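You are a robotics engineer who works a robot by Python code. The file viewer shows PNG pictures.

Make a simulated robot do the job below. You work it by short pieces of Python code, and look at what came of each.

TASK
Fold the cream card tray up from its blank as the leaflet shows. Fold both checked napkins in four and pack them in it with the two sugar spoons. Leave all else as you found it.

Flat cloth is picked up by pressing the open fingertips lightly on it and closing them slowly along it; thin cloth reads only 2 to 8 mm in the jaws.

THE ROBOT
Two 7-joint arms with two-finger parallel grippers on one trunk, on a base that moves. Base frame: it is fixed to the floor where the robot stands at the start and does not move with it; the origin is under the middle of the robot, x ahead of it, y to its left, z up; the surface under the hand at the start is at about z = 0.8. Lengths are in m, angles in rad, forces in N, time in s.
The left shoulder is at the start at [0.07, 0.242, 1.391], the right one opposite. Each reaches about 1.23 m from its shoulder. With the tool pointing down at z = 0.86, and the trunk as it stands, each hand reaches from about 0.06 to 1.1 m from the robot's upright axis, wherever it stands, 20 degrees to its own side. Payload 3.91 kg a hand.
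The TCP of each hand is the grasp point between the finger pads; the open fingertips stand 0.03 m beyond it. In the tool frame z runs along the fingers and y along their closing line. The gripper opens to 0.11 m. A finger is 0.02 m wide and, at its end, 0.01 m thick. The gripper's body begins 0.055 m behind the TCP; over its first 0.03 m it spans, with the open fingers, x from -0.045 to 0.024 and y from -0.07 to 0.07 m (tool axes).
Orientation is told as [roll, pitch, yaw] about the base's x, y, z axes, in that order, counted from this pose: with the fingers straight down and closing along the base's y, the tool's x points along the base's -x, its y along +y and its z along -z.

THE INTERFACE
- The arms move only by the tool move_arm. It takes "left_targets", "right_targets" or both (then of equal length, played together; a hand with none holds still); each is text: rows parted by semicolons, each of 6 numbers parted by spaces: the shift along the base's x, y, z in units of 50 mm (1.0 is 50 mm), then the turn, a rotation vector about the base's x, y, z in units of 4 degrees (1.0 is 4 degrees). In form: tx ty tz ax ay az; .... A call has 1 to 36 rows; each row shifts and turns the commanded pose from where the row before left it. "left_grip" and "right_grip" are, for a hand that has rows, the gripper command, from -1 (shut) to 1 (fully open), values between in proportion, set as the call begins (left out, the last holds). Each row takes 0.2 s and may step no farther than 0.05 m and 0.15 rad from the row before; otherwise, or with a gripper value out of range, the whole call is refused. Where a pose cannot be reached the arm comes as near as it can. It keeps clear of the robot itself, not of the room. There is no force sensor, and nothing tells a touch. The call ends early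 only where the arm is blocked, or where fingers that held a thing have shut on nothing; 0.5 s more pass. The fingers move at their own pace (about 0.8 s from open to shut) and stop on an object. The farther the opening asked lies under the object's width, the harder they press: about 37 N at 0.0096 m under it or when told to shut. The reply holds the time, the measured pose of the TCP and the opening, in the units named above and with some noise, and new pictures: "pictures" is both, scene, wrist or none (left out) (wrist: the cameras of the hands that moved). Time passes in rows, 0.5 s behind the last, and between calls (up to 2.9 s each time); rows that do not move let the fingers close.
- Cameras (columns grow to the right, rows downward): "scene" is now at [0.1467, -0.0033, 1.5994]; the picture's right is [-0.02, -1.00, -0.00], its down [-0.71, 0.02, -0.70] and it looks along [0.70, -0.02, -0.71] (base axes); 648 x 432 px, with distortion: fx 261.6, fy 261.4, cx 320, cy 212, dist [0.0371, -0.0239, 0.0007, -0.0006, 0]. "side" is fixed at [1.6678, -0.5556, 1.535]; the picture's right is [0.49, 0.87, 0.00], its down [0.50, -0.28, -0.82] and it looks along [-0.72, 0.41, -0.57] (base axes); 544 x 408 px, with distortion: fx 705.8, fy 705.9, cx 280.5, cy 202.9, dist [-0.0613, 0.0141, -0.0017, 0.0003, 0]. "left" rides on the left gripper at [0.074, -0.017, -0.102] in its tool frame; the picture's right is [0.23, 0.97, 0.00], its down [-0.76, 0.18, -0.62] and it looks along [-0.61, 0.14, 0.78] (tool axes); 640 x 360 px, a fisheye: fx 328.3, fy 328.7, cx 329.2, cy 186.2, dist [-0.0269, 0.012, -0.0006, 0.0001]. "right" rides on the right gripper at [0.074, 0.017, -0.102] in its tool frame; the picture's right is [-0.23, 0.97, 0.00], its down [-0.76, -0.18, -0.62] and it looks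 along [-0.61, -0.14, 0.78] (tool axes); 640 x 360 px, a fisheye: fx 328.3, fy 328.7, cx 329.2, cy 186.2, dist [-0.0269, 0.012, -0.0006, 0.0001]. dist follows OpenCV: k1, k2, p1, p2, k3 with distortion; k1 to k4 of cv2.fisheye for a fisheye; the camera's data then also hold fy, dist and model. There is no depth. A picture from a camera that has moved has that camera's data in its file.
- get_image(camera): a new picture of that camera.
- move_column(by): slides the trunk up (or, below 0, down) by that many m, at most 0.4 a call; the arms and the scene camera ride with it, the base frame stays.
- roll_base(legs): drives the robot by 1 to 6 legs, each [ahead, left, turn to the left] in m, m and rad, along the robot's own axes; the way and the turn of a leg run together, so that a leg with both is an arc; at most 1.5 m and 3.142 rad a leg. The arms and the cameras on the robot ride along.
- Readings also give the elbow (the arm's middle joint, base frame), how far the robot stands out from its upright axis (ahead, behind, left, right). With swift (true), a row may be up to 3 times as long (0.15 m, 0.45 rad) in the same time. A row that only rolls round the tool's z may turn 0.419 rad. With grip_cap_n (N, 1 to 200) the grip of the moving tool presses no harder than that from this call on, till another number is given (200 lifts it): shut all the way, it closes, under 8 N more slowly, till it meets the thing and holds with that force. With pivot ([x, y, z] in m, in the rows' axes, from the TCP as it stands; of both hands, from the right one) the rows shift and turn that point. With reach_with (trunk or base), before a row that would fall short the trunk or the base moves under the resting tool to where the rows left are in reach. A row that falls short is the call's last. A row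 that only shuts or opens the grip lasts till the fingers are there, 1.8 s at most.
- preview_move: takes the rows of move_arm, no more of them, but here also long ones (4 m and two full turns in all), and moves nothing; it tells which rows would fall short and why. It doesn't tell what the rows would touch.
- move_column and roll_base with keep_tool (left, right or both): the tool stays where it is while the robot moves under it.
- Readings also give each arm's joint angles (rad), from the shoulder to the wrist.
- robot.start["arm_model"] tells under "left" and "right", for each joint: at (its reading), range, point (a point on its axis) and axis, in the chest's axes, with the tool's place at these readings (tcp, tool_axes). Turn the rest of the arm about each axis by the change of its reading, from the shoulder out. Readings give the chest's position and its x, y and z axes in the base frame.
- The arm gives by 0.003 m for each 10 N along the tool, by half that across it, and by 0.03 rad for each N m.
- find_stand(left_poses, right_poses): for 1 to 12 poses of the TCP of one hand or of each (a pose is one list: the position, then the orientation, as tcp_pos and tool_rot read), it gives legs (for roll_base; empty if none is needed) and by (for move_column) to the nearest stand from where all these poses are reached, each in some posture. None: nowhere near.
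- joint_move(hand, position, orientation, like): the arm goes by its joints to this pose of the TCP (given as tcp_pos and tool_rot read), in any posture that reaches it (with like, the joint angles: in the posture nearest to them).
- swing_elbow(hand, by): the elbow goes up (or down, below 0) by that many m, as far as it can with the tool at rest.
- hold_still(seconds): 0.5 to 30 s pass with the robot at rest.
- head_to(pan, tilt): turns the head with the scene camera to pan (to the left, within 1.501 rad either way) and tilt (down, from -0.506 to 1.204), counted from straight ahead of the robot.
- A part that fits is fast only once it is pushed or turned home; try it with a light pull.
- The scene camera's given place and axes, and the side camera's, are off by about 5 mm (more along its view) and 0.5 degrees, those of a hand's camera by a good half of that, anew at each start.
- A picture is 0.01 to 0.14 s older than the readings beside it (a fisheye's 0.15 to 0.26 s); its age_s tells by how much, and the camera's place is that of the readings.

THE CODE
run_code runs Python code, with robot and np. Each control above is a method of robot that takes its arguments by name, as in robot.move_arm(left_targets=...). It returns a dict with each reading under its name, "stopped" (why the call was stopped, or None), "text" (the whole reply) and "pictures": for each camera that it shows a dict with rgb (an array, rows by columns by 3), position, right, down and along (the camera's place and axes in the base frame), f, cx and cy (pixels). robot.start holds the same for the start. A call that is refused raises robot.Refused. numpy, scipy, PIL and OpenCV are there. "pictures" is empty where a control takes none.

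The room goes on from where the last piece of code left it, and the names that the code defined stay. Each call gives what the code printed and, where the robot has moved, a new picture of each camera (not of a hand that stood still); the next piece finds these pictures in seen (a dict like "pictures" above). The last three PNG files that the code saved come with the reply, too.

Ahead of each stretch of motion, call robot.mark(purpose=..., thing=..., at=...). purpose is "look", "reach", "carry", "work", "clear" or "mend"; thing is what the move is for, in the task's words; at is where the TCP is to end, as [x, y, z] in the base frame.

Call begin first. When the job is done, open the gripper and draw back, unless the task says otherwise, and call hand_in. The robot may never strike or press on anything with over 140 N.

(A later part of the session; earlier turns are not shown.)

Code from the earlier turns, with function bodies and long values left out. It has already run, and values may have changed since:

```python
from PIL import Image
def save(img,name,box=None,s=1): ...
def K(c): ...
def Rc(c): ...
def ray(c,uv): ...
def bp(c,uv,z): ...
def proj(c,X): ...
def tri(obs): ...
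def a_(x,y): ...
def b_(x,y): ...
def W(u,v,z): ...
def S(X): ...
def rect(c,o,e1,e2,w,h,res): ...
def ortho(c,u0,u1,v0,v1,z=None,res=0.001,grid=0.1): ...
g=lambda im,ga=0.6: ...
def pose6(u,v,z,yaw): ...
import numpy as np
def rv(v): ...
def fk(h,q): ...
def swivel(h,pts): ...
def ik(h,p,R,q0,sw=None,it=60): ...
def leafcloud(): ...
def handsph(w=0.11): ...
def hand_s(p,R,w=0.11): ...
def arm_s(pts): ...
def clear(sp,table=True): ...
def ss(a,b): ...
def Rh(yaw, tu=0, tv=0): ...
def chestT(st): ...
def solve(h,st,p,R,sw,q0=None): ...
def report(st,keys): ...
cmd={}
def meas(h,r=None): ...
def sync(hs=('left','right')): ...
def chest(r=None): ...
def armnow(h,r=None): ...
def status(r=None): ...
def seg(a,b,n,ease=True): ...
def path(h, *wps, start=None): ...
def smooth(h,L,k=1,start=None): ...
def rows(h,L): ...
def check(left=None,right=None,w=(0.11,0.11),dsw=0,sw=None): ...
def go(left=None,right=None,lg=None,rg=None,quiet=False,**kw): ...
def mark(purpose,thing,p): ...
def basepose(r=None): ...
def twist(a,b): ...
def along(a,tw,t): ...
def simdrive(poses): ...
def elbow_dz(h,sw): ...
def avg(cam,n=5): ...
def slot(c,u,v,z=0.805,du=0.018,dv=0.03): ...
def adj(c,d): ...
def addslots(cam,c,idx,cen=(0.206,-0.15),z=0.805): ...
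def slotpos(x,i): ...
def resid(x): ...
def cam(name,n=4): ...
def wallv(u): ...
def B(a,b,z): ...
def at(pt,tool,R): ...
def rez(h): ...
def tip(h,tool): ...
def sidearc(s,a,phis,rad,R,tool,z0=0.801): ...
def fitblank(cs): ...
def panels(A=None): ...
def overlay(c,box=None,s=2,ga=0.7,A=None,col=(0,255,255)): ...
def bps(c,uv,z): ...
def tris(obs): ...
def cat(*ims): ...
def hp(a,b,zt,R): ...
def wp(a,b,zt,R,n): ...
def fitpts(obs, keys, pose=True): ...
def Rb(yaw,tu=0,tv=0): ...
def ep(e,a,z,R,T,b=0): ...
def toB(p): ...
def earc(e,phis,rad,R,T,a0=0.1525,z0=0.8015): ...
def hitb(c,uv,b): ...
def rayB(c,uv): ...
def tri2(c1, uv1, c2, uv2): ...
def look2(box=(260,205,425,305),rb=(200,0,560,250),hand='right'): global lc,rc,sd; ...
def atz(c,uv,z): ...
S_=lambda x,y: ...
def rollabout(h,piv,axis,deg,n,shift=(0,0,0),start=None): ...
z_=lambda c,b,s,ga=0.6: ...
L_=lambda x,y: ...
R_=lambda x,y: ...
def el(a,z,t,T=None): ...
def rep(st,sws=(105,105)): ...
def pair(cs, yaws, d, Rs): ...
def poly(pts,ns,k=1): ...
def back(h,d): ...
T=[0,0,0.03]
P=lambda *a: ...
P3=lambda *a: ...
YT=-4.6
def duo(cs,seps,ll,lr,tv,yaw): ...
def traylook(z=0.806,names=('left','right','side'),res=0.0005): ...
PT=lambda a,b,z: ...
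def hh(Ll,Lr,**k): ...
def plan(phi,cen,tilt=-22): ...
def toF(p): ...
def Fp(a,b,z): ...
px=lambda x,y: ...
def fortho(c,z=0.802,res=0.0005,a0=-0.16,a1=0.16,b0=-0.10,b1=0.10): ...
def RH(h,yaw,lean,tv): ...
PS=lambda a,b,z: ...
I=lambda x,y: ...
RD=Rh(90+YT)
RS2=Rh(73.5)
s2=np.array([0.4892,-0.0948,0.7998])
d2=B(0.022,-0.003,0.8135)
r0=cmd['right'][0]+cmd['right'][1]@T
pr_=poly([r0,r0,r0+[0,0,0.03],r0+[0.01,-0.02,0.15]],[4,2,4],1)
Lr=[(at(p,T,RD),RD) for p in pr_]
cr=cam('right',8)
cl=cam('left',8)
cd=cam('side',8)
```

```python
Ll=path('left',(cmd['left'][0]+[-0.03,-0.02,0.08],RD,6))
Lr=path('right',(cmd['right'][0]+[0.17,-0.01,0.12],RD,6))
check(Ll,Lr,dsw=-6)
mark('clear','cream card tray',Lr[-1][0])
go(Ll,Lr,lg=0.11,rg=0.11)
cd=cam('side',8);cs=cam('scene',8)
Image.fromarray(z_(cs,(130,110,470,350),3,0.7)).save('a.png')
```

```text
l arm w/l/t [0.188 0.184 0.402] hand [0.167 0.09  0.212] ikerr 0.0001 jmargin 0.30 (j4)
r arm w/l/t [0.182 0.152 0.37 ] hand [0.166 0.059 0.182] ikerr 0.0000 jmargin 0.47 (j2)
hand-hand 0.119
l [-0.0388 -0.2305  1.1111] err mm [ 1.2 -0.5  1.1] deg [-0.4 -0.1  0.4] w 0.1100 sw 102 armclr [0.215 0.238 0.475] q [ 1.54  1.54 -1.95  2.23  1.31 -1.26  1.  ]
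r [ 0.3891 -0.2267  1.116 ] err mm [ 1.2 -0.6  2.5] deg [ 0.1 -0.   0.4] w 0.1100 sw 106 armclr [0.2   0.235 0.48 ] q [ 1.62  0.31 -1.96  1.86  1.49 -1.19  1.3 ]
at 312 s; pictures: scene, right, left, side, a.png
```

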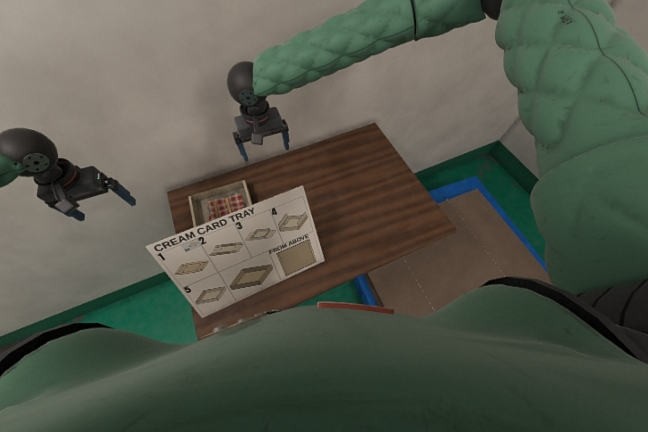

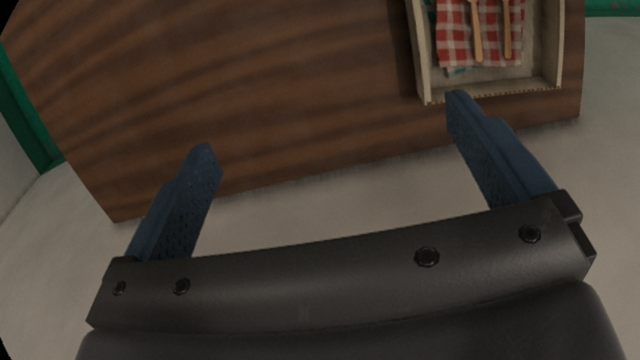

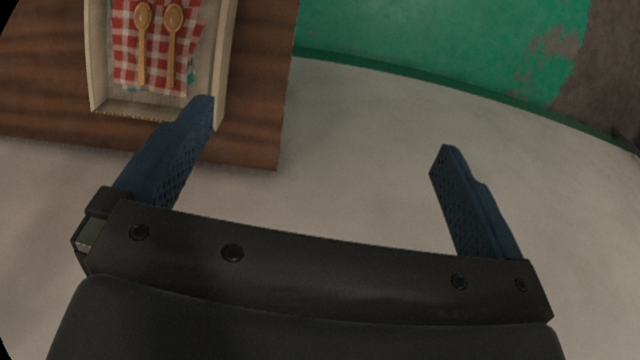

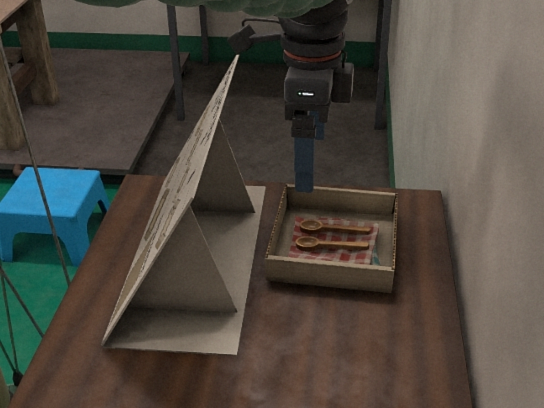

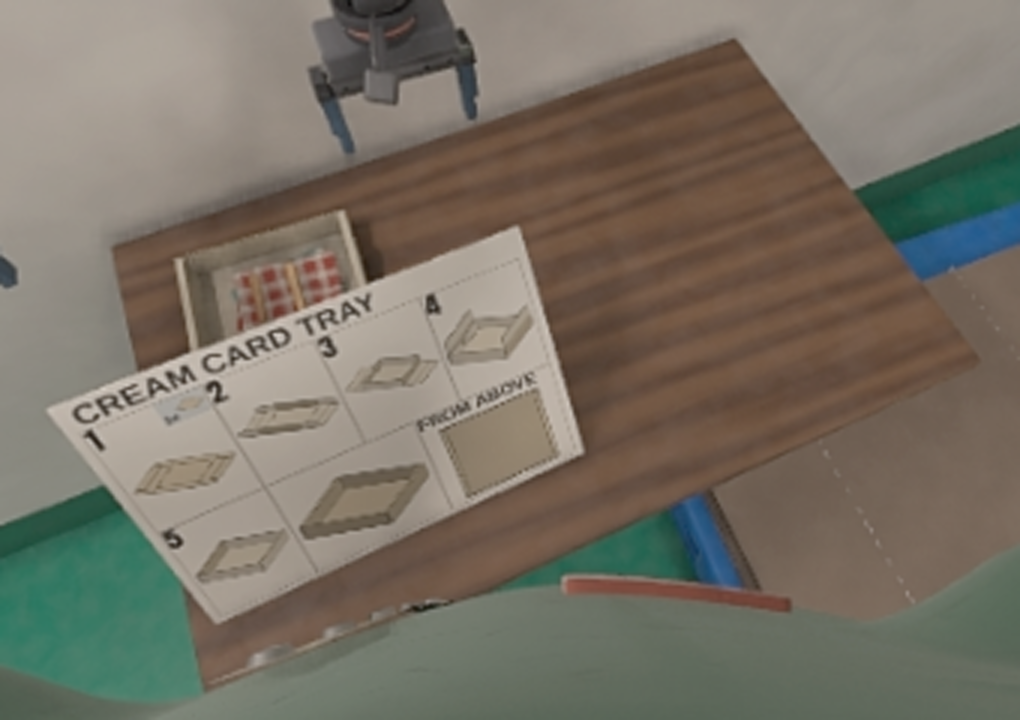

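Request:
hand_in()

```text
Handed in.
```

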